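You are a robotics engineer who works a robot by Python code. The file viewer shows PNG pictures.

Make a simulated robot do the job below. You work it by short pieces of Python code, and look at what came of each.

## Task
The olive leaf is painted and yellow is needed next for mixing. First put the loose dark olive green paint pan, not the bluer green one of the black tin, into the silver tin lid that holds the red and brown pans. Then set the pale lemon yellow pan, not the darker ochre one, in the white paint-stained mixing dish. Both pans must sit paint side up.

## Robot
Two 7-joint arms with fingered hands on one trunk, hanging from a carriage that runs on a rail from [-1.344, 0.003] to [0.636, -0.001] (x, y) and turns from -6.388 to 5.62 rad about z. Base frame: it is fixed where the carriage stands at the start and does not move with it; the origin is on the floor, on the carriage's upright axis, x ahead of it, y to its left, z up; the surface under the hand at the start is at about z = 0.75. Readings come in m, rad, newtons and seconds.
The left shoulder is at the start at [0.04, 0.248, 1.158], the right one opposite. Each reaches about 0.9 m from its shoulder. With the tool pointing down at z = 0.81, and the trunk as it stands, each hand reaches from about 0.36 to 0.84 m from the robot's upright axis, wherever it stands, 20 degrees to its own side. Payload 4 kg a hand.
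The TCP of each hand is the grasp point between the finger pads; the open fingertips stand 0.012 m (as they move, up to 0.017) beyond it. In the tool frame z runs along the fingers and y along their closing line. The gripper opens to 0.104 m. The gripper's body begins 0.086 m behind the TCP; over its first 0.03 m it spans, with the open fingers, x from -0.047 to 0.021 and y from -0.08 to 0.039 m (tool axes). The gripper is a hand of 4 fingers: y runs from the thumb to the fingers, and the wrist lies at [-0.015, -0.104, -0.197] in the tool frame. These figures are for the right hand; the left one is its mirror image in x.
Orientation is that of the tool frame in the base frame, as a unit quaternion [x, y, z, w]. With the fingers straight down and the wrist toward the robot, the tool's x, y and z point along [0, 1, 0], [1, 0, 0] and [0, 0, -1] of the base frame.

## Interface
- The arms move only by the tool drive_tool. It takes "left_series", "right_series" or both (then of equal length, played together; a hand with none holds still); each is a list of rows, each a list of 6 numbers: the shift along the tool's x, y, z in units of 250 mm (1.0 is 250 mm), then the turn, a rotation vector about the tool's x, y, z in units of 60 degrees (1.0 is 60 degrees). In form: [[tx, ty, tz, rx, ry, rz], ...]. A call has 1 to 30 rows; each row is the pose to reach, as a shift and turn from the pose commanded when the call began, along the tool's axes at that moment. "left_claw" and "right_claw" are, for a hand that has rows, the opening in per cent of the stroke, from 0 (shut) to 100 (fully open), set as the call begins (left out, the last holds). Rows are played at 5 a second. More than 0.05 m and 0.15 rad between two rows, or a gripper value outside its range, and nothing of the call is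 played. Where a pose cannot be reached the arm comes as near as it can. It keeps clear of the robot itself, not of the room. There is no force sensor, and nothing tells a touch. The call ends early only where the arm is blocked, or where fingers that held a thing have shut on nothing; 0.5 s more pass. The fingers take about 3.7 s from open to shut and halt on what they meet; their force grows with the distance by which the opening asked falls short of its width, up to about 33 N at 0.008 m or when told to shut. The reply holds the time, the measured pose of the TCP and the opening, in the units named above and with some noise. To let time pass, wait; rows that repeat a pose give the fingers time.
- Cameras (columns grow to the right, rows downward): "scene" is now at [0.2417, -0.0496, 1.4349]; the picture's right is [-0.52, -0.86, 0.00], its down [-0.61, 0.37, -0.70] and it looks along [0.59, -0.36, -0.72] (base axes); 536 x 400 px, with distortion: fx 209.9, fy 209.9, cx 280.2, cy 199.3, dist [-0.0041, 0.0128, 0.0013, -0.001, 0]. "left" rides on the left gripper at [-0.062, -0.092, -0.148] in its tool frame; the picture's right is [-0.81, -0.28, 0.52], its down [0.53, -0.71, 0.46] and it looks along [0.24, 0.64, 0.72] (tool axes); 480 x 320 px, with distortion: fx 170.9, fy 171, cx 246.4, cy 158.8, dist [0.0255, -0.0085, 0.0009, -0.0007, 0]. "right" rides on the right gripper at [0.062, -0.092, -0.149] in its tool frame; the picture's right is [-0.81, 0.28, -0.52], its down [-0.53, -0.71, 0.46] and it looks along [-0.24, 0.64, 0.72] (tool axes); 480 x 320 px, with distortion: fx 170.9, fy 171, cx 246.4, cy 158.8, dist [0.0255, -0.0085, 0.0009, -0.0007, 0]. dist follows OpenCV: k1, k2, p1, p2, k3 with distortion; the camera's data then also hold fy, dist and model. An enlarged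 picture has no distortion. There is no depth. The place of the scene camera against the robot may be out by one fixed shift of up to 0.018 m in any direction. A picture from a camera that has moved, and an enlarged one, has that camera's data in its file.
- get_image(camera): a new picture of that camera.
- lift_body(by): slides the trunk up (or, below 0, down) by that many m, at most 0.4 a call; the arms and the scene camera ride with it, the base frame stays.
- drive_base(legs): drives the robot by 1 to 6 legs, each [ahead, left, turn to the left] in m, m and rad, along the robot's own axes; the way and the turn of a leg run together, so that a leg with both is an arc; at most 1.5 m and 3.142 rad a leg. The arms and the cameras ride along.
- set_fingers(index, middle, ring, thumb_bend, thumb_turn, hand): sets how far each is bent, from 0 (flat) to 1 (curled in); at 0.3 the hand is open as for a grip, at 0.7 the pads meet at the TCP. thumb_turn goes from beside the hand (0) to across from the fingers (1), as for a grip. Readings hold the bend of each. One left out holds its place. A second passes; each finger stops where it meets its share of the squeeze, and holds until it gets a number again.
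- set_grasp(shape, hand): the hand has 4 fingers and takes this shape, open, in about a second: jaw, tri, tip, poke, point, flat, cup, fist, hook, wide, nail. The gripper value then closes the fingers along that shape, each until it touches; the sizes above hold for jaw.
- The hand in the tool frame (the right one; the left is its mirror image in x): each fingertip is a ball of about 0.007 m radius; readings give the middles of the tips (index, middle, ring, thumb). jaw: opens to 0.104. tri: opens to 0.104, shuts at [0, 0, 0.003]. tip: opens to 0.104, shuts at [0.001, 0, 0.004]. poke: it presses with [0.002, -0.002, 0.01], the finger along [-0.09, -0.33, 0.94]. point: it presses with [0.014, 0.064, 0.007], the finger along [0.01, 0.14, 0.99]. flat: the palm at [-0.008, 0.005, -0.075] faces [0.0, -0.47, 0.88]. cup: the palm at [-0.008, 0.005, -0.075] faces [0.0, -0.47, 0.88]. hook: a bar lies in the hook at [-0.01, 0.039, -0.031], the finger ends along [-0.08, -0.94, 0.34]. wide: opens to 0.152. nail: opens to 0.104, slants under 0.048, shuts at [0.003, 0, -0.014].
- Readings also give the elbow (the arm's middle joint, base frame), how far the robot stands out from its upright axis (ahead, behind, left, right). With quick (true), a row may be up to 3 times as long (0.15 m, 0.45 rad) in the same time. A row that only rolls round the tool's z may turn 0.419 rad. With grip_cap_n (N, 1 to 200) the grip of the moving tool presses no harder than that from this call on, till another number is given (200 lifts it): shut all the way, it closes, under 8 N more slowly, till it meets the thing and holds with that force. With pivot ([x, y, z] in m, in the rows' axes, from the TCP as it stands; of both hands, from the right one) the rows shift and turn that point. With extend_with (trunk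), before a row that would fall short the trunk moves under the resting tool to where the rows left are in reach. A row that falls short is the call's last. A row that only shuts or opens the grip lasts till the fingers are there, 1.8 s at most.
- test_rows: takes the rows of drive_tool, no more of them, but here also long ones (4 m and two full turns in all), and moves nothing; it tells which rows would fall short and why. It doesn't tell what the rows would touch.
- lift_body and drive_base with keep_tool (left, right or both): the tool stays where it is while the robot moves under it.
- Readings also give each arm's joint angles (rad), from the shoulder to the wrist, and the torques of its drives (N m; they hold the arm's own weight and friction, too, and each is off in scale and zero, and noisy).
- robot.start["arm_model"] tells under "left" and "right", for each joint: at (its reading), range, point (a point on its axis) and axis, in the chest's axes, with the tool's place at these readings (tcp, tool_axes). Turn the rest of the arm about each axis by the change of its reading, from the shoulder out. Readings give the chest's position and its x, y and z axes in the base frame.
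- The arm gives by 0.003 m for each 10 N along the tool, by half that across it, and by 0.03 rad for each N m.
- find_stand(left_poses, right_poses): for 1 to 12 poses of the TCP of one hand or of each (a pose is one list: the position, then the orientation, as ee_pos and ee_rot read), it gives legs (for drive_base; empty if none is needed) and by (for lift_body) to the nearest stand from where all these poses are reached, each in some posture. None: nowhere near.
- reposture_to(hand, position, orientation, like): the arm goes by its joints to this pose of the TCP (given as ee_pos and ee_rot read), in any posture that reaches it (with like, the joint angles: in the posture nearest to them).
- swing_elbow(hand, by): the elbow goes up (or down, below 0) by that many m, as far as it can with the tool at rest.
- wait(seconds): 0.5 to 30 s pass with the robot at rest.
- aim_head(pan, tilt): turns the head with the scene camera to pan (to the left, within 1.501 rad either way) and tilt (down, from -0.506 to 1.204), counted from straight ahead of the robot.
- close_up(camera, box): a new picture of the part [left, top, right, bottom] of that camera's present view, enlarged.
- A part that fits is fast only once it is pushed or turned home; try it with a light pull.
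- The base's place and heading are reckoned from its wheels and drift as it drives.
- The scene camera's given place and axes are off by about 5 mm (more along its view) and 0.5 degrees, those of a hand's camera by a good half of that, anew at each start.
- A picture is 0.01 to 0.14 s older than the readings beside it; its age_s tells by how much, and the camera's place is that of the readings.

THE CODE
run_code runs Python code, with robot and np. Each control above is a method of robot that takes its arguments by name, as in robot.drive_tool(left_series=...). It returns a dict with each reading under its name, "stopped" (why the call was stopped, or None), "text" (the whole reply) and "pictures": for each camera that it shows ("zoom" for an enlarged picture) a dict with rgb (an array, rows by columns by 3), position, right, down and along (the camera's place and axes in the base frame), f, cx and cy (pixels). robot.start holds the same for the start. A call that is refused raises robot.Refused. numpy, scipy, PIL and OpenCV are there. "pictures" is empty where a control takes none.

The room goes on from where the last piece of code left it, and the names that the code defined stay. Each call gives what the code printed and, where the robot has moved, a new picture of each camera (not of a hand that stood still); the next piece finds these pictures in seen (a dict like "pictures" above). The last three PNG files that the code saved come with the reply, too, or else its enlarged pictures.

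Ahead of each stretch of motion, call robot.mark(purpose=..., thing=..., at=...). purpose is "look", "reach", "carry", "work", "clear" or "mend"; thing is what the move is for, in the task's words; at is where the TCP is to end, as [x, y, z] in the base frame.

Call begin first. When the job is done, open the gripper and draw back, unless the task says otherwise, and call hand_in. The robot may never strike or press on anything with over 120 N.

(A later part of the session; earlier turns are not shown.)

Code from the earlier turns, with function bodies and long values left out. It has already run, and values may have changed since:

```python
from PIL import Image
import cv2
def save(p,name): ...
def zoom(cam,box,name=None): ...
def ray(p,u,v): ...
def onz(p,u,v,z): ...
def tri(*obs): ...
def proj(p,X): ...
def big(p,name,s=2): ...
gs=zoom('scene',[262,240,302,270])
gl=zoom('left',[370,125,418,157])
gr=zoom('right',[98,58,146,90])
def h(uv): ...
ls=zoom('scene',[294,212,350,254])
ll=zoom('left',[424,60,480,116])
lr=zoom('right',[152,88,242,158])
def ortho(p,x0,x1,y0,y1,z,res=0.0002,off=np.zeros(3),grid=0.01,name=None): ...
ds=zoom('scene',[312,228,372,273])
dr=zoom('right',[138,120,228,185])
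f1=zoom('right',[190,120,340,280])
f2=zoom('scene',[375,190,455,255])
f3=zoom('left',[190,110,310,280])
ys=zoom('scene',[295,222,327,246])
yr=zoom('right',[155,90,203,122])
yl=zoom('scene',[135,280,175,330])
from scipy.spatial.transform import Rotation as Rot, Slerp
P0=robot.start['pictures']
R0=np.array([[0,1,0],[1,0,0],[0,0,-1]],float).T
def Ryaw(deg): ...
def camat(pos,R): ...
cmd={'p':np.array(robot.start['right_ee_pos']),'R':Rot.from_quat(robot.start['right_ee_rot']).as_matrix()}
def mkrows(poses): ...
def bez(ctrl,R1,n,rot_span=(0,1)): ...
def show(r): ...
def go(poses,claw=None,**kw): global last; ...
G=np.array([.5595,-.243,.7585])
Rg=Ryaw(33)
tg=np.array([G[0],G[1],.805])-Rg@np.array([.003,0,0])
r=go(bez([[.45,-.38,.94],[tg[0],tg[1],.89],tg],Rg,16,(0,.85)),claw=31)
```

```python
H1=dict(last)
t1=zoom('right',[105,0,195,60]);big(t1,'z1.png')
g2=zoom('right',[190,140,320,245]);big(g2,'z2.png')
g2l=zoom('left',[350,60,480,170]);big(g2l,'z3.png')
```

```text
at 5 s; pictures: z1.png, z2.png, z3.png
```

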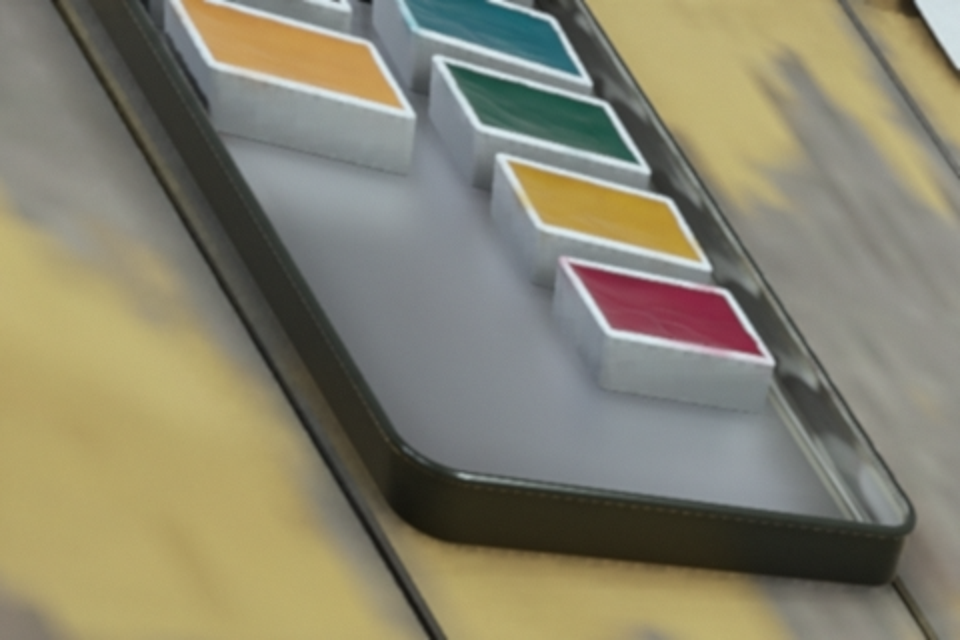

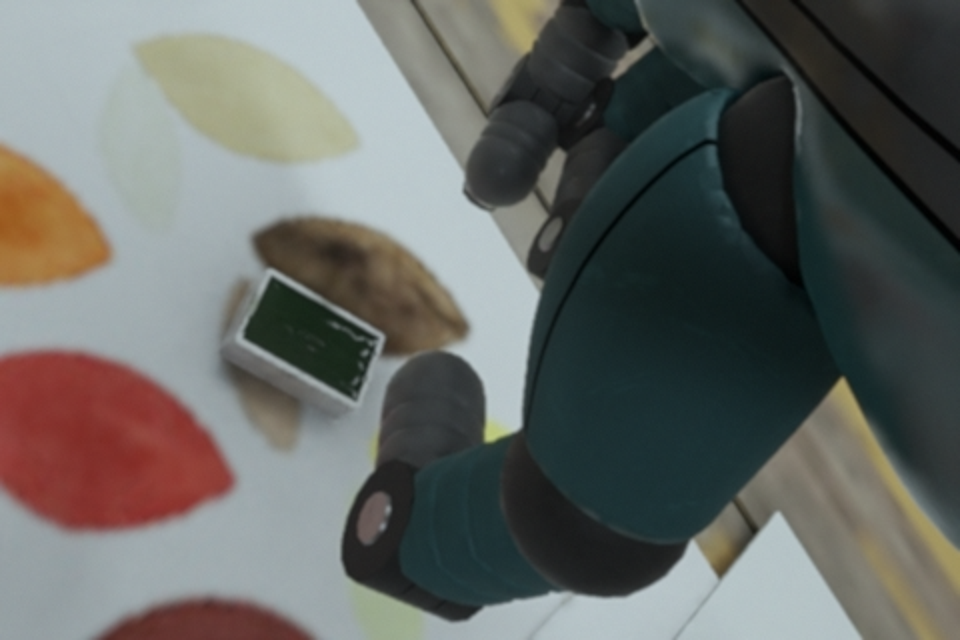

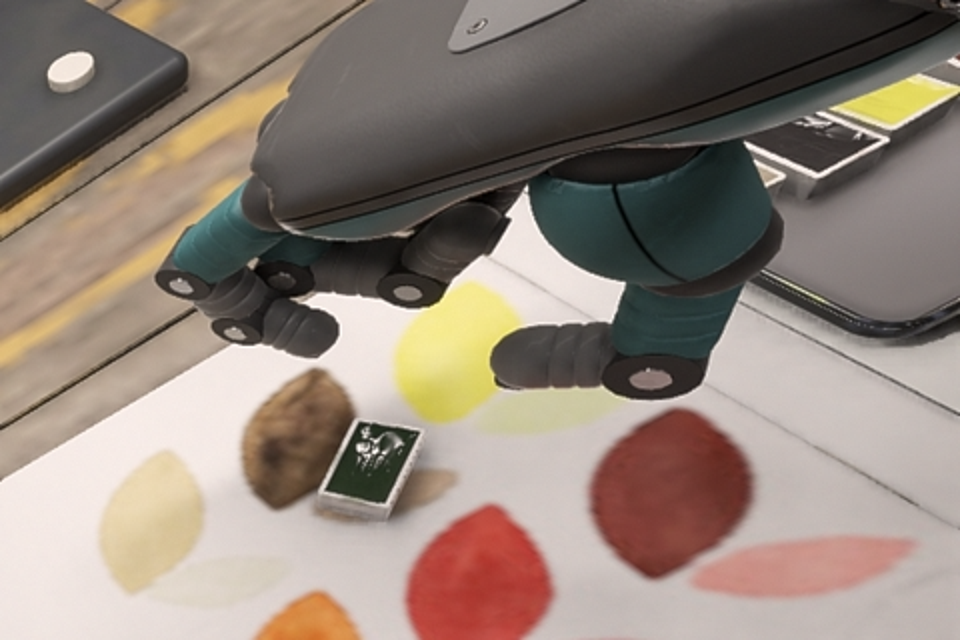

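```python
r=robot.get_image(camera='right');print(r['text'])
def state(r): return np.array(r['right_ee_pos']),Rot.from_quat(r['right_ee_rot']).as_matrix(),np.array(r['right_fingertips'])
def ann(p,name,r=None,pts=(),s=2):
    im=cv2.resize(np.asarray(p['rgb']).astype(np.uint8),None,fx=s,fy=s,interpolation=cv2.INTER_CUBIC)
    im=(255*(im/255.)**.75).astype(np.uint8)
    def px(X): return tuple(int(round(((c+.5)*s-.5)*8)) for c in proj(p,X))
    if r is not None:
        P,R,T=state(r)
        for t in (T[0],T[3]):
            X=P+R@t;c=X-p['position'];d=c/np.linalg.norm(c);a=np.cross(d,[0,0,1]);a/=np.linalg.norm(a);b=np.cross(d,a)
            for th in np.linspace(0,2*np.pi,36,endpoint=False): cv2.circle(im,px(X+.007*(a*np.cos(th)+b*np.sin(th))),8,(255,0,0),-1,cv2.LINE_AA,3)
    for X in pts: cv2.circle(im,px(X),16,(255,0,255),-1,cv2.LINE_AA,3)
    Image.fromarray(im).save(name)
GC=np.array([[0.5594,-0.2258,0.7682],[0.5442,-0.2356,0.7683],[0.5605,-0.2606,0.7685],[0.5756,-0.2508,0.7685]])
g3=zoom('right',[200,158,290,232]);ann(g3,'z1.png',H1,GC)
g3l=zoom('left',[360,98,456,156]);ann(g3l,'z2.png',H1,GC)
g3s=zoom('scene',[260,230,304,263]);ann(g3s,'z3.png',H1,GC)
```

```text
taken
at 5 s; pictures: z1.png, z2.png, z3.png
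```

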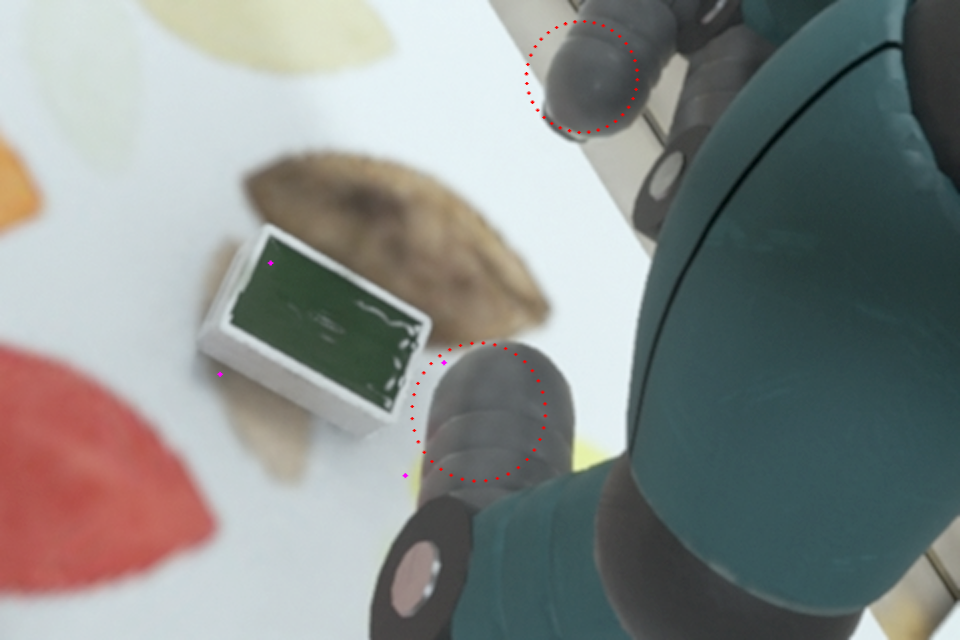

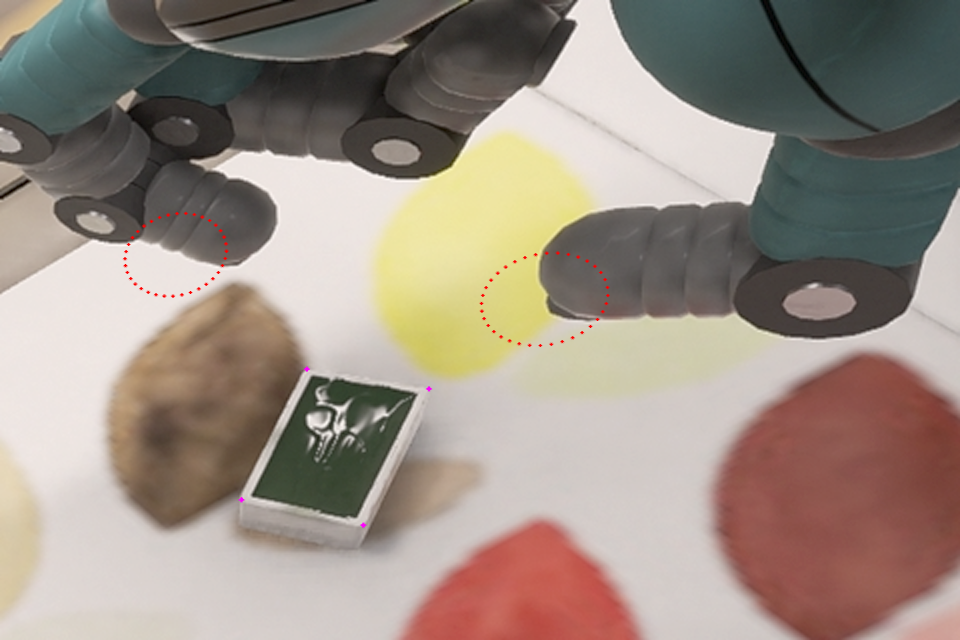

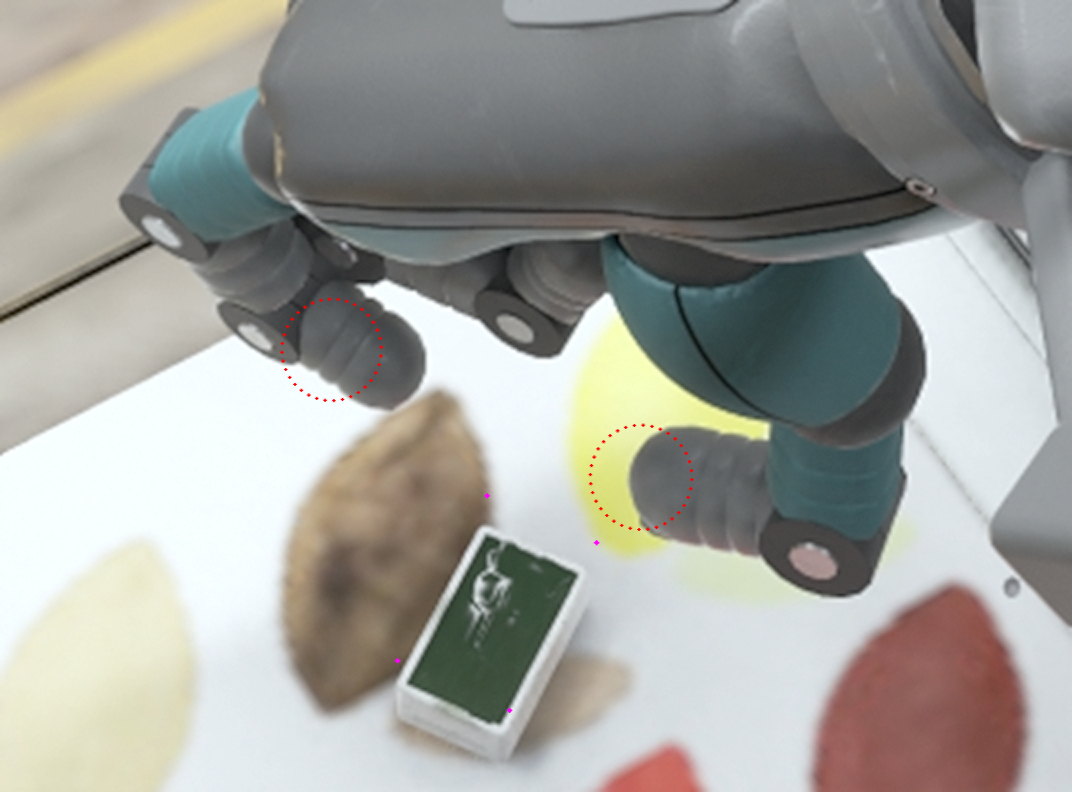

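```python
l1=zoom('right',[245,245,355,320]);ann(l1,'z1.png')
c1=zoom('right',[50,95,260,275]);ann(c1,'z2.png')
c1l=zoom('left',[305,55,480,240]);ann(c1l,'z3.png')
```

```text
at 5 s; pictures: z1.png, z2.png, z3.png
```

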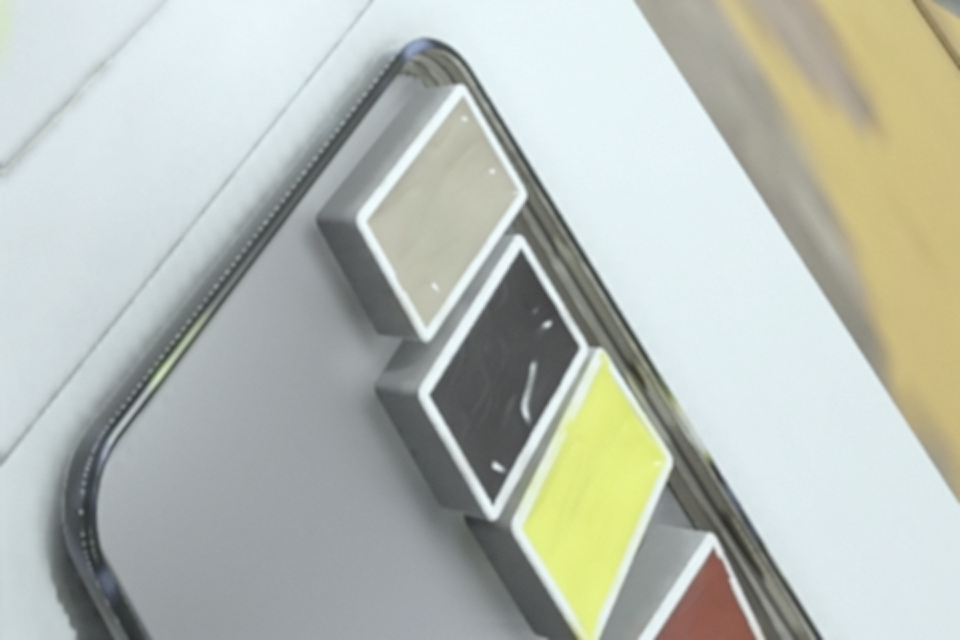

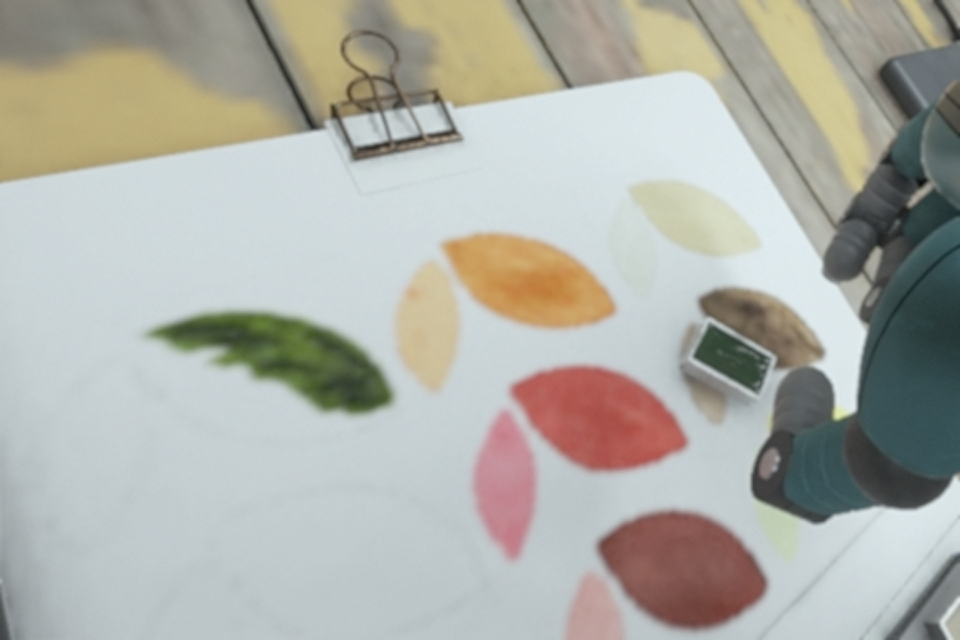

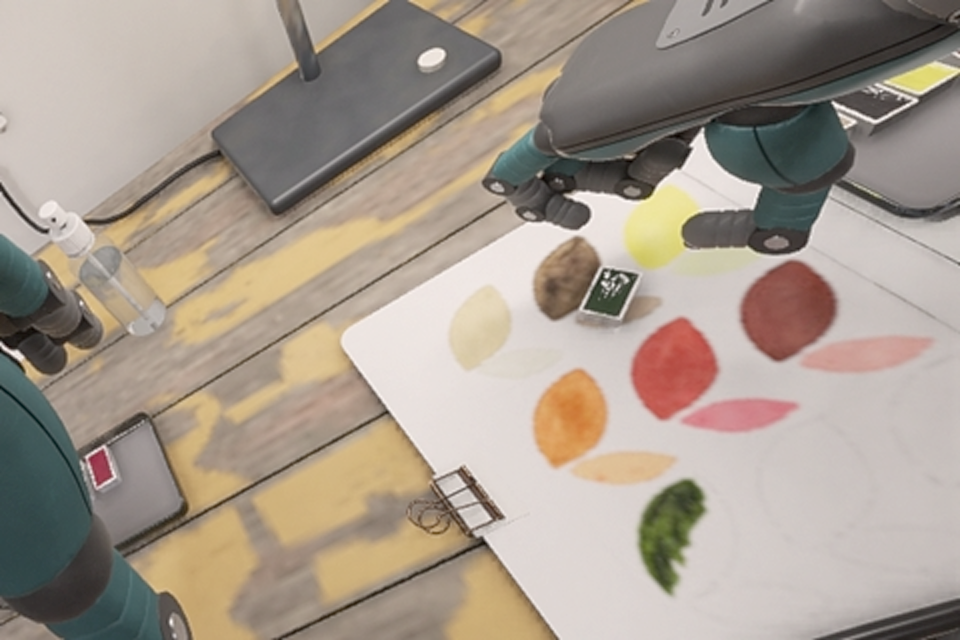

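```python
from scipy.optimize import least_squares
OBS=[] # cam, pic, name, uv(2x), sigma px
def add(cam,p,sig=2.5,**kw):
    for k,v in kw.items(): OBS.append((cam,p,k,v,sig))
add('s',gs,gA=(383,492),gB=(502,542),gC=(594,363),gD=(478,311),gBb=(499,575))
add('l',gl,gA=(283,397),gB=(524,447),gC=(654,176),gD=(412,136),gBb=(513,497))
add('r0',gr,gA=(322,207),gB=(305,320),gC=(641,408),gD=(650,298),gBb=(310,388))
add('r1',g3,gA=(268,222),gB=(216,326),gC=(393,424),gD=(433,320),gBb=(198,343))
add('s',ls,yFL=(272,331),yFR=(336,291),yNR=(428,389),yNL=(361,429),bFL=(106,397),bFR=(177,361),bNR=(257,464),bNL=(185,503),kNL=(284,480),kNR=(355,440),kFL=(202,375),bNLb=(181,524),d1=(498,464),d2=(617,403),d3=(669,465),d4=(550,530),e1=(704,362),e2=(820,310),e3=(870,371),e4=(755,428),rFL=(378,272),rNL=(446,384),rNR=(521,355),rFR=(453,249))
add('l',ll,3,yFL=(608,178),yFR=(738,98),yNL=(835,257),bFL=(307,324),bFR=(436,255),bNR=(627,345),bNL=(490,417),kNL=(684,350),kNR=(828,274),kFL=(483,261),bNLb=(476,457))
add('r0',lr,2,yFL=(443,164),yFR=(500,201),yNR=(451,262),yNL=(393,221),bFL=(327,71),bFR=(384,111),bNR=(324,165),bNL=(264,121),kNR=(381,221),kNL=(322,180),d1=(417,309),d2=(513,374),d3=(480,416),d4=(382,348),e1=(584,427),e2=(671,492),e3=(641,533),e4=(550,466),rFL=(526,225),rNL=(465,272),rNR=(517,315),rFR=(575,265))
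add('r1',l1,bFL=(461,84),bFR=(527,195),bNR=(426,343),bNL=(355,219),kFL=(519,234),kNL=(418,392),kNR=(493,521),yFL=(598,346),yFR=(673,462),yNL=(511,526),rFL=(711,531),bNLb=(317,219))
add('r1',t1,cFR=(775,364),cNR=(607,340),cNL=(559,256))
zc=zoom('left',[200,150,300,230])
add('l',c1l,2,cFR=(107,444),cNR=(117,477),cNL=(96,490),cl1=(465,465),cl2=(505,517))
add('r1',c1,2,cl2=(354,158))
OBS=[o for o in OBS if o[2] not in('cl1',)]
add('s',ds,4,sp=(625,283),so=(582,513)); add('r0',dr,4,sp=(648,397),so=(385,405))
KN={}
P,R,T=state(H1);KN['i1']=P+R@T[0];KN['t1']=P+R@T[3]
P,R,T=state(robot.start);KN['i0']=P+R@T[0];KN['t0']=P+R@T[3]
Rl=Rot.from_quat(robot.start['left_ee_rot']).as_matrix();Tl=np.array(robot.start['left_fingertips']);KN['li']=robot.start['left_ee_pos']+Rl@Tl[0];KN['lt']=robot.start['left_ee_pos']+Rl@Tl[3]
add('r1',g3,4,i1=(597,88),t1=(501,412));add('l',g3l,4,i1=(227,221),t1=(601,262));add('s',g3s,4,i1=(376,358),t1=(682,481))
add('r0',f1,5,i0=(441,126),t0=(331,524));add('s',f2,6,i0=(198,365),t0=(655,712));add('l',f3,5,li=(445,153),lt=(567,556))
CAMS=['s','l','r']
def corr(p,c,j=None):
    q=dict(p);M=np.array([p['right'],p['down'],p['along']]).T
    U,_,Vt=np.linalg.svd(M);M=U@Vt
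    if j is not None:c=c+j
    q['position']=p['position']+M@c[:3];M2=M@Rot.from_rotvec(c[3:]).as_matrix()
    q['right'],q['down'],q['along']=M2.T;return q
def BA(verbose=True):
    global CE,PT,JE
    names=sorted({o[2] for o in OBS});views=sorted({o[0] for o in OBS if len(o[0])>1})
    X0=[KN[n] if n in KN else tri(*[(o[1],*h(o[3])) for o in OBS if o[2]==n])[0] for n in names]
    nv=len(views)
    def un(x): return dict(zip(CAMS,x[:18].reshape(3,6))),dict(zip(views,x[18:18+6*nv].reshape(-1,6))),dict(zip(names,x[18+6*nv:].reshape(-1,3)))
    def f(x):
        C,J,X=un(x);e=[]
        for cam,p,n,uv,s in OBS: e+=list((proj(corr(p,C[cam[0]],J.get(cam)),X[n])-h(uv))*2/s)
        e+=list(C['s']/np.r_[[.009]*3,[.008]*3])+list(C['l']/np.r_[[.003]*3,[.005]*3])+list(C['r']/np.r_[[.003]*3,[.005]*3])
        for v in views:e+=list(J[v]/np.r_[[.0004]*3,[.001]*3])
        for n in KN:
            if n in X:e+=list((X[n]-KN[n])/.0007)
        for grp in(['gA','gB','gC','gD'],[n for n in names if n in 'yFL yFR yNL yNR bFL bFR bNL bNR kNL kNR kFL d1 d2 d3 d4 e1 e2 e3 e4 rFL rFR rNL rNR'.split()]):
            z=np.array([X[n][2] for n in grp]);e+=list((z-z.mean())/.0003)
        return np.array(e)
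    s=least_squares(f,np.r_[np.zeros(18+6*nv),np.ravel(X0)],x_scale=.001,loss='soft_l1',max_nfev=25)
    CE,JE,PT=un(s.x)
    cov=np.linalg.inv(s.jac.T@s.jac);sd=un(np.sqrt(np.diag(cov)))
    print('cost',s.cost,len(s.fun));print(CE,JE)
    if verbose:
        for n in names:print(n,PT[n],sd[2][n],(PT[n]-KN[n]) if n in KN else '')
    for i,o in enumerate(OBS):
        if np.abs(s.fun[2*i:2*i+2]).max()>2:print('res',o[0],o[2],s.fun[2*i:2*i+2])
BA()
```

```text
cost 41.592686599986116 301
{'s': array([-0.0052, -0.0053, -0.0141, -0.0007,  0.0022,  0.006 ]), 'l': array([-0.0011,  0.0021,  0.0056, -0.0033, -0.0013, -0.0011]), 'r': array([-0.0018, -0.0011, -0.0063, -0.0036,  0.0011,  0.0006])} {'r0': array([-0.0001, -0.0002,  0.    ,  0.0003, -0.0002,  0.0005]), 'r1': array([ 0.0001,  0.0001, -0.0001, -0.0004,  0.0002, -0.0004])}
bFL [ 0.6054 -0.3514  0.769 ] [0.001  0.0011 0.0012] 
bFR [ 0.6048 -0.3694  0.769 ] [0.001  0.0011 0.0012] 
bNL [ 0.5757 -0.3501  0.769 ] [0.0009 0.0011 0.0012] 
bNLb [ 0.5699 -0.3446  0.7702] [0.0071 0.0062 0.0108] 
bNR [ 0.5752 -0.3681  0.7689] [0.0009 0.0011 0.0012] 
cFR [0.6505 0.068  0.7603] [0.0026 0.0033 0.0028] 
cNL [0.6228 0.0893 0.7582] [0.0023 0.0035 0.0028] 
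cNR [0.6221 0.0699 0.758 ] [0.0023 0.0033 0.0028] 
cl2 [ 0.486  -0.1251  0.7603] [0.0009 0.0012 0.0022] 
d1 [ 0.5498 -0.4101  0.769 ] [0.001  0.0011 0.0012] 
d2 [ 0.5487 -0.44    0.7691] [0.0011 0.0012 0.0013] 
d3 [ 0.531  -0.4393  0.769 ] [0.001  0.0011 0.0012] 
d4 [ 0.532  -0.4094  0.7689] [0.001  0.0011 0.0012] 
e1 [ 0.5472 -0.4628  0.769 ] [0.0011 0.0012 0.0012] 
e2 [ 0.5445 -0.4921  0.769 ] [0.0011 0.0012 0.0012] 
e3 [ 0.5271 -0.4905  0.769 ] [0.0011 0.0012 0.0012] 
e4 [ 0.5291 -0.4609  0.769 ] [0.001  0.0012 0.0012] 
gA [ 0.5599 -0.2199  0.767 ] [0.0009 0.0009 0.0013] 
gB [ 0.5449 -0.2297  0.767 ] [0.0008 0.0009 0.0013] 
gBb [ 0.5451 -0.2297  0.7578] [0.0009 0.0009 0.0013] 
gC [ 0.5614 -0.2547  0.7668] [0.0009 0.001  0.0012] 
gD [ 0.5764 -0.245   0.7668] [0.0009 0.001  0.0013] 
i0 [ 0.408  -0.5256  0.9469] [0.0009 0.0007 0.0007] [0.0005 0.0001 0.0002]
i1 [ 0.5813 -0.2306  0.819 ] [0.0006 0.001  0.0006] [-0.0002 -0.0018  0.0001]
kFL [ 0.6001 -0.3722  0.7678] [0.0012 0.0013 0.0016] 
kNL [ 0.5699 -0.3706  0.769 ] [0.0009 0.0011 0.0012] 
kNR [ 0.5695 -0.3886  0.769 ] [0.0009 0.0011 0.0012] 
li [ 0.551  -0.0245  0.9727] [0.0007 0.0007 0.0007] [0.0002 0.     0.0002]
lt [ 0.4325 -0.0184  0.9736] [0.0011 0.0007 0.0007] [-0.0007 -0.     -0.0001]
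rFL [ 0.6006 -0.4186  0.769 ] [0.0011 0.0012 0.0012] 
rFR [ 0.5975 -0.436   0.7691] [0.0012 0.0012 0.0013] 
rNL [ 0.5709 -0.4135  0.769 ] [0.001  0.0011 0.0012] 
rNR [ 0.5684 -0.4312  0.769 ] [0.0011 0.0012 0.0012] 
so [ 0.4386 -0.4338  0.7618] [0.0012 0.0012 0.0022] 
sp [ 0.4736 -0.4792  0.7628] [0.0014 0.0015 0.0025] 
t0 [ 0.2906 -0.5316  0.9471] [0.0008 0.0007 0.0007] [-0.0005 -0.0002 -0.0001]
t1 [ 0.5413 -0.2564  0.8201] [0.0006 0.001  0.0006] [ 0.0001 -0.0016  0.    ]
yFL [ 0.6009 -0.3905  0.769 ] [0.001  0.0011 0.0012] 
yFR [ 0.6015 -0.4088  0.7691] [0.001  0.0012 0.0012] 
yNL [ 0.5713 -0.3911  0.7691] [0.0009 0.0011 0.0012] 
yNR [ 0.5716 -0.4092  0.769 ] [0.0011 0.0012 0.0012] 
res s bNLb [-0.342   3.5273]
res l bNLb [ 5.6554 -1.1652]
res r1 bNLb [ 0.002  -2.0916]
at 5 s; pictures: 037_zoom.png
```

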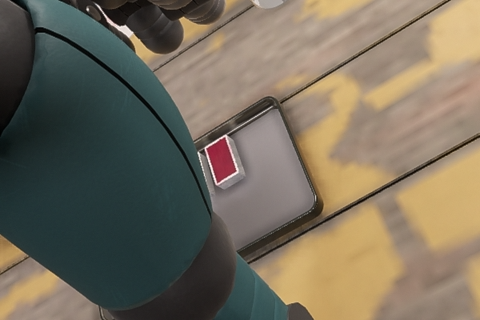

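```python
print(H1['pictures']['right']['position'],g2['position'],g3['position'],l1['position'])
def M_(p):
    M=np.array([p['right'],p['down'],p['along']]).T;U,_,Vt=np.linalg.svd(M);return U@Vt
for r_ in (robot.start,H1):
    P,R,T=state(r_);p=r_['pictures']['right'];print(R.T@(p['position']-P),Rot.from_matrix(R.T@M_(p)).as_rotvec())
P,R,T=state(robot.start);CT=R.T@(P0['right']['position']-P);CR=R.T@M_(P0['right'])
def tcp_from(p):
    R=M_(p)@CR.T;return p['position']-R@CT,R
print(tcp_from(g3),cmd)
for o in OBS:
    if o[2]=='bNLb':print(o[0],onz(corr(o[1],CE[o[0][0]]),*h(o[3]),.7598))
```

```text
Traceback (most recent call last):
  File "code14", line 2, in <module>
    print(H1['pictures']['right']['position'],g2['position'],g3['position'],l1['position'])
          ~~~~~~~~~~~~~~^^^^^^^^^
KeyError: 'right'
at 5 s; pictures: none, as the robot has not moved
```

```python
print(H1['pictures'].keys(),g2['position'],g3['position'],l1['position'])
def M_(p):
    M=np.array([p['right'],p['down'],p['along']]).T;U,_,Vt=np.linalg.svd(M);return U@Vt
P,R,T=state(robot.start);CT=R.T@(P0['right']['position']-P);CR=R.T@M_(P0['right'])
def tcp_from(p):
    R=M_(p)@CR.T;return p['position']-R@CT,R
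print(CT,tcp_from(g3),cmd)
for o in OBS:
    if o[2]=='bNLb':print(o[0],onz(corr(o[1],CE[o[0][0]]),*h(o[3]),.7598))
print(robot.test_rows(right_series=[[0,0,0,0,0,0]])['text'])
print(gl['position'],g3l['position'],gs['position'],g3s['position'],H1['left_ee_pos'])
```

```text
dict_keys([]) [ 0.4504 -0.2433  0.9533] [ 0.4504 -0.2433  0.9533] [ 0.4504 -0.2433  0.9533]
[ 0.062  -0.0919 -0.1491] (array([ 0.5609, -0.2449,  0.804 ]), array([[-0.5447,  0.8386, -0.002 ],
       [ 0.8386,  0.5447,  0.0026],
       [ 0.0032, -0.0003, -1.    ]])) {'p': array([ 0.5611, -0.2455,  0.805 ]), 'R': array([[-0.5446,  0.8387,  0.    ],
       [ 0.8387,  0.5446,  0.    ],
       [ 0.    ,  0.    , -1.    ]])}
s [ 0.5766 -0.3506  0.7598]
l [ 0.5757 -0.3509  0.7598]
r1 [ 0.5763 -0.3504  0.7598]
every row is in reach
right fingertips at the last pose, as now bent (base frame): [[0.58, -0.231, 0.819], [0.562, -0.255, 0.852], [0.568, -0.27, 0.86], [0.539, -0.257, 0.82]]
[ 0.4013 -0.081   1.1261] [ 0.4013 -0.0809  1.1261] [ 0.2417 -0.0496  1.4349] [ 0.2417 -0.0495  1.435 ] [0.4925, -0.0183, 0.9753]
at 5 s; pictures: scene
```

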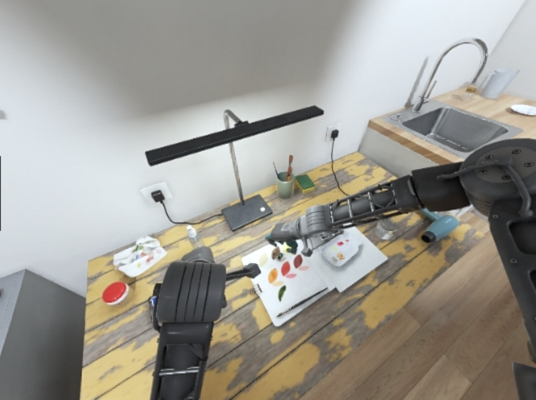

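```python
P,R=tcp_from(g3);T=state(H1)[2];KN['i1']=P+R@T[0];KN['t1']=P+R@T[3]
import scipy.optimize as so
def least_squares(f,x0,**k): return so.least_squares(f,x0,x_scale=.001,method='lm')
BA()
def cc(p,k): return corr(p,CE[k])
# finger joint geometry
for nm,a,b in(('index DIP',(96,223),(254,338)),('index PIP',(5,140),(161,233)),('thumb IP',(819,301),(814,561))):
    X,e=tri((cc(g3l,'l'),*h(a)),(cc(g3s,'s'),*h(b)));print(nm,R.T@(X-P),e)
X,e=tri((cc(g3l,'l'),*h((819,301))),(cc(g3s,'s'),*h((814,561))),(cc(g3,'r'),*h((415,580))));print(R.T@(X-P),e)
X,e=tri((cc(g3l,'l'),*h((236,263))),(cc(g3,'r'),*h((548,118))));print('nail',R.T@(X-P),e)
```

```text
cost 30.16259348237394 301
{'s': array([-0.0037, -0.0096, -0.0131, -0.008 ,  0.0006,  0.0069]), 'l': array([-0.0006,  0.0021,  0.0065, -0.0051, -0.0007,  0.0012]), 'r': array([-0.0024, -0.0007, -0.0053, -0.0054, -0.0015,  0.002 ])} {'r0': array([-0.0001, -0.0002,  0.0001,  0.0001, -0.0001,  0.0002]), 'r1': array([ 0.    ,  0.0001, -0.0002, -0.0003,  0.    , -0.0001])}
bFL [ 0.6045 -0.3511  0.7675] [0.0009 0.0007 0.001 ] 
bFR [ 0.6038 -0.3691  0.7675] [0.0009 0.0007 0.001 ] 
bNL [ 0.5749 -0.3498  0.7675] [0.0008 0.0006 0.001 ] 
bNLb [ 0.5743 -0.3494  0.7602] [0.0011 0.0011 0.0017] 
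bNR [ 0.5744 -0.3679  0.7674] [0.0008 0.0007 0.001 ] 
cFR [0.65   0.0681 0.7589] [0.0023 0.0029 0.0025] 
cNL [0.6223 0.0893 0.7569] [0.0021 0.003  0.0025] 
cNR [0.6216 0.07   0.7567] [0.002  0.0028 0.0024] 
cl2 [ 0.4854 -0.1248  0.7592] [0.0008 0.0009 0.002 ] 
d1 [ 0.5489 -0.4098  0.7675] [0.0009 0.0007 0.001 ] 
d2 [ 0.5478 -0.4396  0.7676] [0.0009 0.0008 0.001 ] 
d3 [ 0.5301 -0.439   0.7675] [0.0009 0.0008 0.001 ] 
d4 [ 0.5312 -0.4091  0.7674] [0.0008 0.0007 0.001 ] 
e1 [ 0.5462 -0.4623  0.7675] [0.0009 0.0008 0.001 ] 
e2 [ 0.5435 -0.4916  0.7675] [0.001  0.0008 0.001 ] 
e3 [ 0.526  -0.49    0.7675] [0.0009 0.0008 0.001 ] 
e4 [ 0.5282 -0.4605  0.7675] [0.0009 0.0008 0.001 ] 
gA [ 0.5592 -0.2197  0.7657] [0.0007 0.0005 0.0011] 
gB [ 0.5442 -0.2294  0.7658] [0.0007 0.0005 0.0011] 
gBb [ 0.5444 -0.2294  0.7566] [0.0007 0.0005 0.0011] 
gC [ 0.5606 -0.2544  0.7655] [0.0007 0.0005 0.001 ] 
gD [ 0.5757 -0.2448  0.7656] [0.0008 0.0005 0.0011] 
i0 [ 0.4079 -0.5255  0.9468] [0.0006 0.0006 0.0007] [0.0004 0.0002 0.0001]
i1 [ 0.5804 -0.2306  0.8181] [0.0005 0.0005 0.0006] [ 0.0002 -0.0001  0.0001]
kFL [ 0.5985 -0.3711  0.7675] [0.0009 0.0007 0.001 ] 
kNL [ 0.569  -0.3703  0.7675] [0.0008 0.0007 0.001 ] 
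kNR [ 0.5686 -0.3883  0.7675] [0.0008 0.0007 0.001 ] 
li [ 0.551  -0.0245  0.9727] [0.0007 0.0007 0.0007] [ 0.0002 -0.      0.0001]
lt [ 0.4323 -0.0184  0.9735] [0.0006 0.0006 0.0007] [-0.0009 -0.     -0.0002]
rFL [ 0.5995 -0.4181  0.7675] [0.0009 0.0008 0.001 ] 
rFR [ 0.5964 -0.4355  0.7676] [0.001  0.0008 0.001 ] 
rNL [ 0.57   -0.4131  0.7675] [0.0009 0.0007 0.001 ] 
rNR [ 0.5674 -0.4308  0.7675] [0.0009 0.0008 0.001 ] 
so [ 0.4374 -0.4332  0.7613] [0.0011 0.0009 0.002 ] 
sp [ 0.4723 -0.4785  0.7622] [0.0013 0.0011 0.0022] 
t0 [ 0.2903 -0.5315  0.947 ] [0.0006 0.0006 0.0007] [-0.0008 -0.0001 -0.0002]
t1 [ 0.5405 -0.2563  0.8192] [0.0005 0.0005 0.0006] [0.0007 0.     0.    ]
yFL [ 0.6    -0.3901  0.7675] [0.0009 0.0007 0.001 ] 
yFR [ 0.6005 -0.4083  0.7676] [0.0009 0.0007 0.001 ] 
yNL [ 0.5704 -0.3908  0.7676] [0.0008 0.0007 0.001 ] 
yNR [ 0.5706 -0.4088  0.7675] [0.0009 0.0007 0.001 ] 
index DIP [ 0.0096  0.0399 -0.0207] [0.00010490349374336887, 0.00010490349374341227]
index PIP [ 0.0122  0.0522 -0.0433] [2.943128040057313e-06, 2.9431280400767025e-06]
thumb IP [ 0.0082 -0.0462 -0.0216] [0.00030879275227031793, 0.00030879275227030845]
[ 0.008  -0.0462 -0.0214] [0.0003119470351508272, 0.00030988705417981337, 2.6081531882224868e-05]
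nail [ 0.0037  0.0215 -0.0067] [2.7413783315956197e-05, 2.741378331587122e-05]
at 5 s; pictures: none, as the robot has not moved
```

```python
GCt=np.mean([PT[k] for k in('gA','gB','gC','gD')],0)
tg=np.array([GCt[0],GCt[1],.7505])-Rg@np.array([.0022,0,0])
robot.mark(purpose='reach',thing='loose dark olive green paint pan',at=[float(v) for v in tg])
r=go(bez([tg+[0,0,.035],tg+[0,0,.012],tg],Rg,7))
def look(rb=[205,150,295,225],lb=None,sb=None,r=None,pts=()):
    out={}
    a=zoom('right',rb);P,R=tcp_from(a);print('settled tcp',P,'tilt/yaw',Rot.from_matrix(R@R0.T).as_euler('xyz',degrees=True))
    rr=dict(r or last);rr['right_ee_pos']=P;rr['right_ee_rot']=Rot.from_matrix(R).as_quat()
    out['r']=a;ann(cc(a,'r'),'z1.png',rr,pts)
    if lb:out['l']=zoom('left',lb);ann(cc(out['l'],'l'),'z2.png',rr,pts)
    if sb:out['s']=zoom('scene',sb);ann(cc(out['s'],'s'),'z3.png',rr,pts)
    out['P'],out['R'],out['T']=P,R,np.array(rr['right_fingertips'])
    return out
V=look(lb=[360,112,440,166],sb=[262,238,306,271],pts=[PT[k] for k in('gA','gB','gC','gD')])
```

```text
stopped None t 6.3
  right_ee_pos [0.5608, -0.2385, 0.7653]
  right_ee_rot [0.477, 0.879, -0.001, 0.002]
  right_gripper_width 0.0336
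  right_bend [0.7, 0.93, 0.95, 0.5, 1.0]
  right_fingertips [[0.0016, 0.024, -0.014], [-0.0091, -0.0035, -0.0471], [-0.0249, -0.0072, -0.0548], [0.0019, -0.024, -0.0152]]
  right_joint angles [-1.157, 2.515, 0.382, 1.73, 0.305, -0.087, 1.719]
  right_joint torques [15.7, 2.64, 4.78, -1.9, 0.04, -0.14, -0.08]
  chest position [-0.0012, -0.0, 1.1557]
  cmd [ 0.5611 -0.2389  0.7505]
settled tcp [ 0.5615 -0.2398  0.7658] tilt/yaw [-0.152  -0.1166 33.0689]
at 6 s; pictures: scene, right, z1.png, z2.png, z3.png
```

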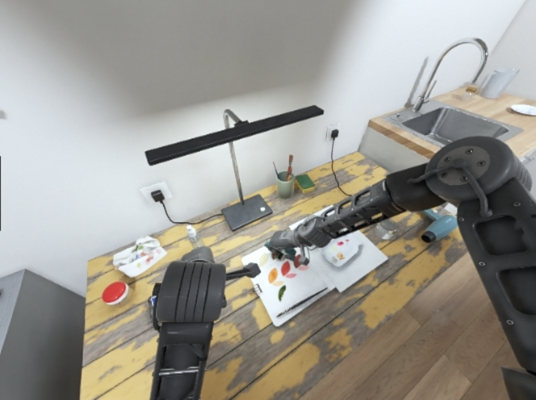

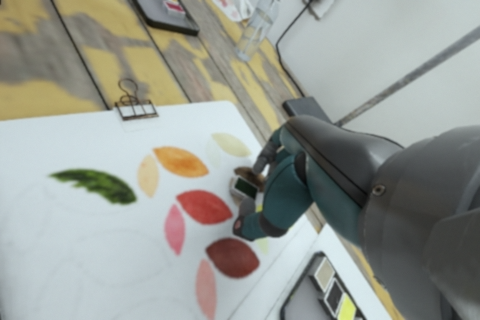

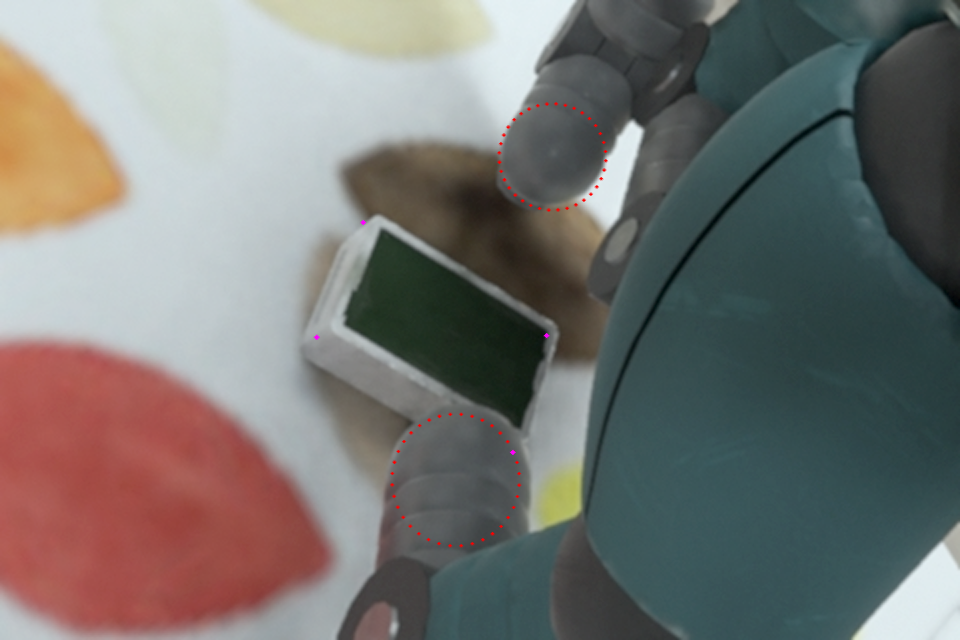

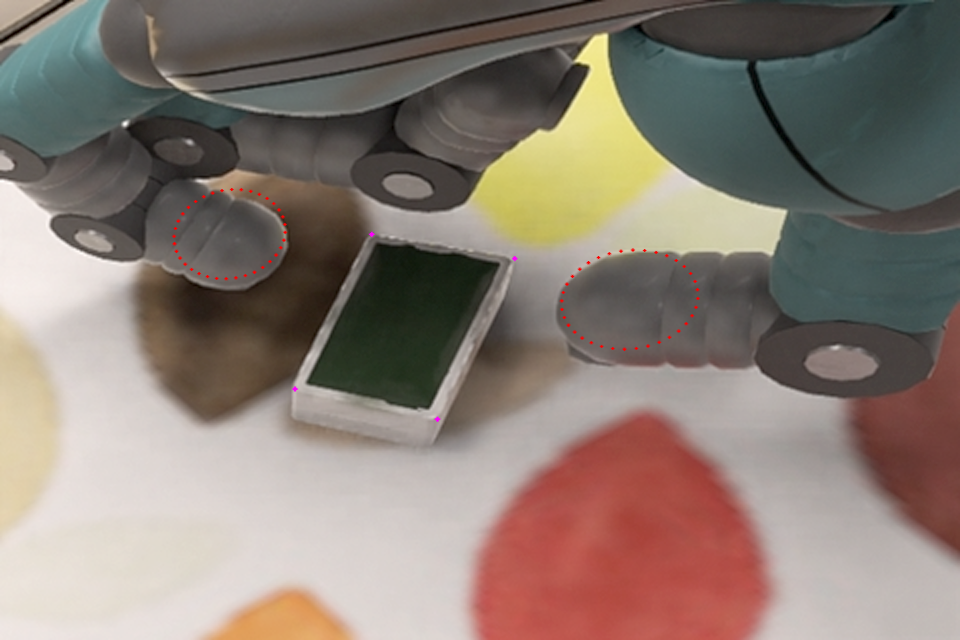

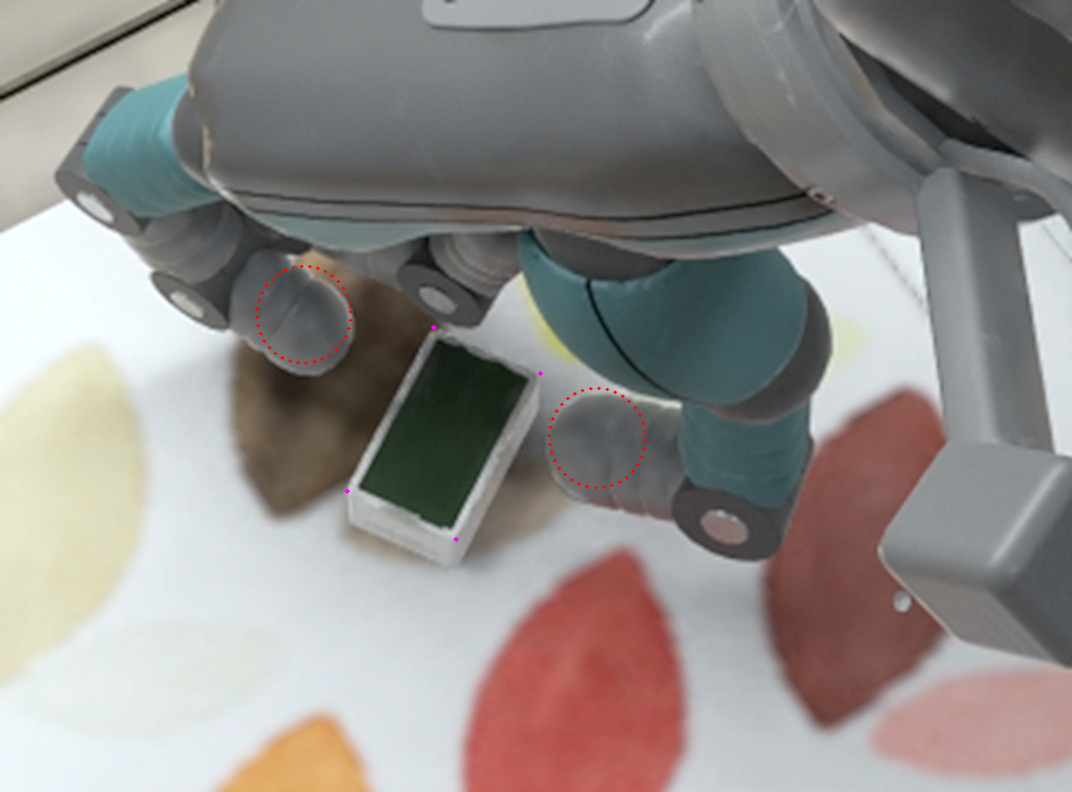

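```python
print(last['text'])
print(robot.test_rows(right_series=[[0,0,.02,0,0,0],[0,0,.04,0,0,0],[0,0,.06,0,0,0]])['text'])
```

```text
t: 6.3
left_ee_pos: [0.4924, -0.0183, 0.9753]
left_ee_rot: [0.707, 0.707, 0.0, -0.001]
left_gripper_width: 0.1038
left_shape: jaw
left_bend: [0.3, 0.3, 0.3, 0.3, 0.97]
left_fingertips: [[-0.0062, 0.0583, 0.0027], [0.0112, 0.0589, 0.0036], [0.0286, 0.0603, 0.0001], [-0.0001, -0.0593, 0.0017]]
left_joint angles: [0.597, -0.166, -0.634, 1.953, -0.18, -2.005, 0.557]
left_joint torques: [10.1, -4.64, 2.57, 4.27, 0.0, 0.32, 0.05]
left_elbow: [0.2368, 0.1774, 0.9069]
right_ee_pos: [0.5608, -0.2385, 0.7653]
right_ee_rot: [0.477, 0.879, -0.001, 0.002]
right_gripper_width: 0.0336
right_shape: nail
right_bend: [0.7, 0.93, 0.95, 0.5, 1.0]
right_fingertips: [[0.0016, 0.024, -0.014], [-0.0091, -0.0035, -0.0471], [-0.0249, -0.0072, -0.0548], [0.0019, -0.024, -0.0152]]
right_joint angles: [-1.157, 2.515, 0.382, 1.73, 0.305, -0.087, 1.719]
right_joint torques: [15.7, 2.64, 4.78, -1.9, 0.04, -0.14, -0.08]
right_elbow: [0.2992, -0.4282, 1.2382]
right hand out of reach, approached as far as the arm can: row 5 (row 5: joint 1 at its end (1 is at the shoulder); short by 0.006 m and 0.0 rad)
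right joints allow a turn about the tool's z of: [0.349, 0.0]
trunk travel left (down, up): [-0.36, 0.403]
robot x, y, heading: [0.0007, 0.0006, -0.001]
stands out: [0.618, 0.094, 0.313, 0.51]
chest position: [-0.0012, -0.0, 1.1557]
chest axes: [[1.0, 0.0, -0.0001], [0.0, 1.0, 0.0], [0.0001, 0.0, 1.0]]
head pan, tilt: [-0.545, 0.801]
right hand would fall short: row 3 (row 3: joint 1, 2 at its end (1 is at the shoulder); short by 0.007 m and 0.0 rad; another posture of the arm reaches the last pose; with extend_with the robot looks for a place from which the rows are in reach)
right fingertips at the last pose, as now bent (base frame): [[0.579, -0.225, 0.765], [0.562, -0.249, 0.799], [0.568, -0.264, 0.807], [0.539, -0.251, 0.767]]
at 6 s; pictures: scene
```

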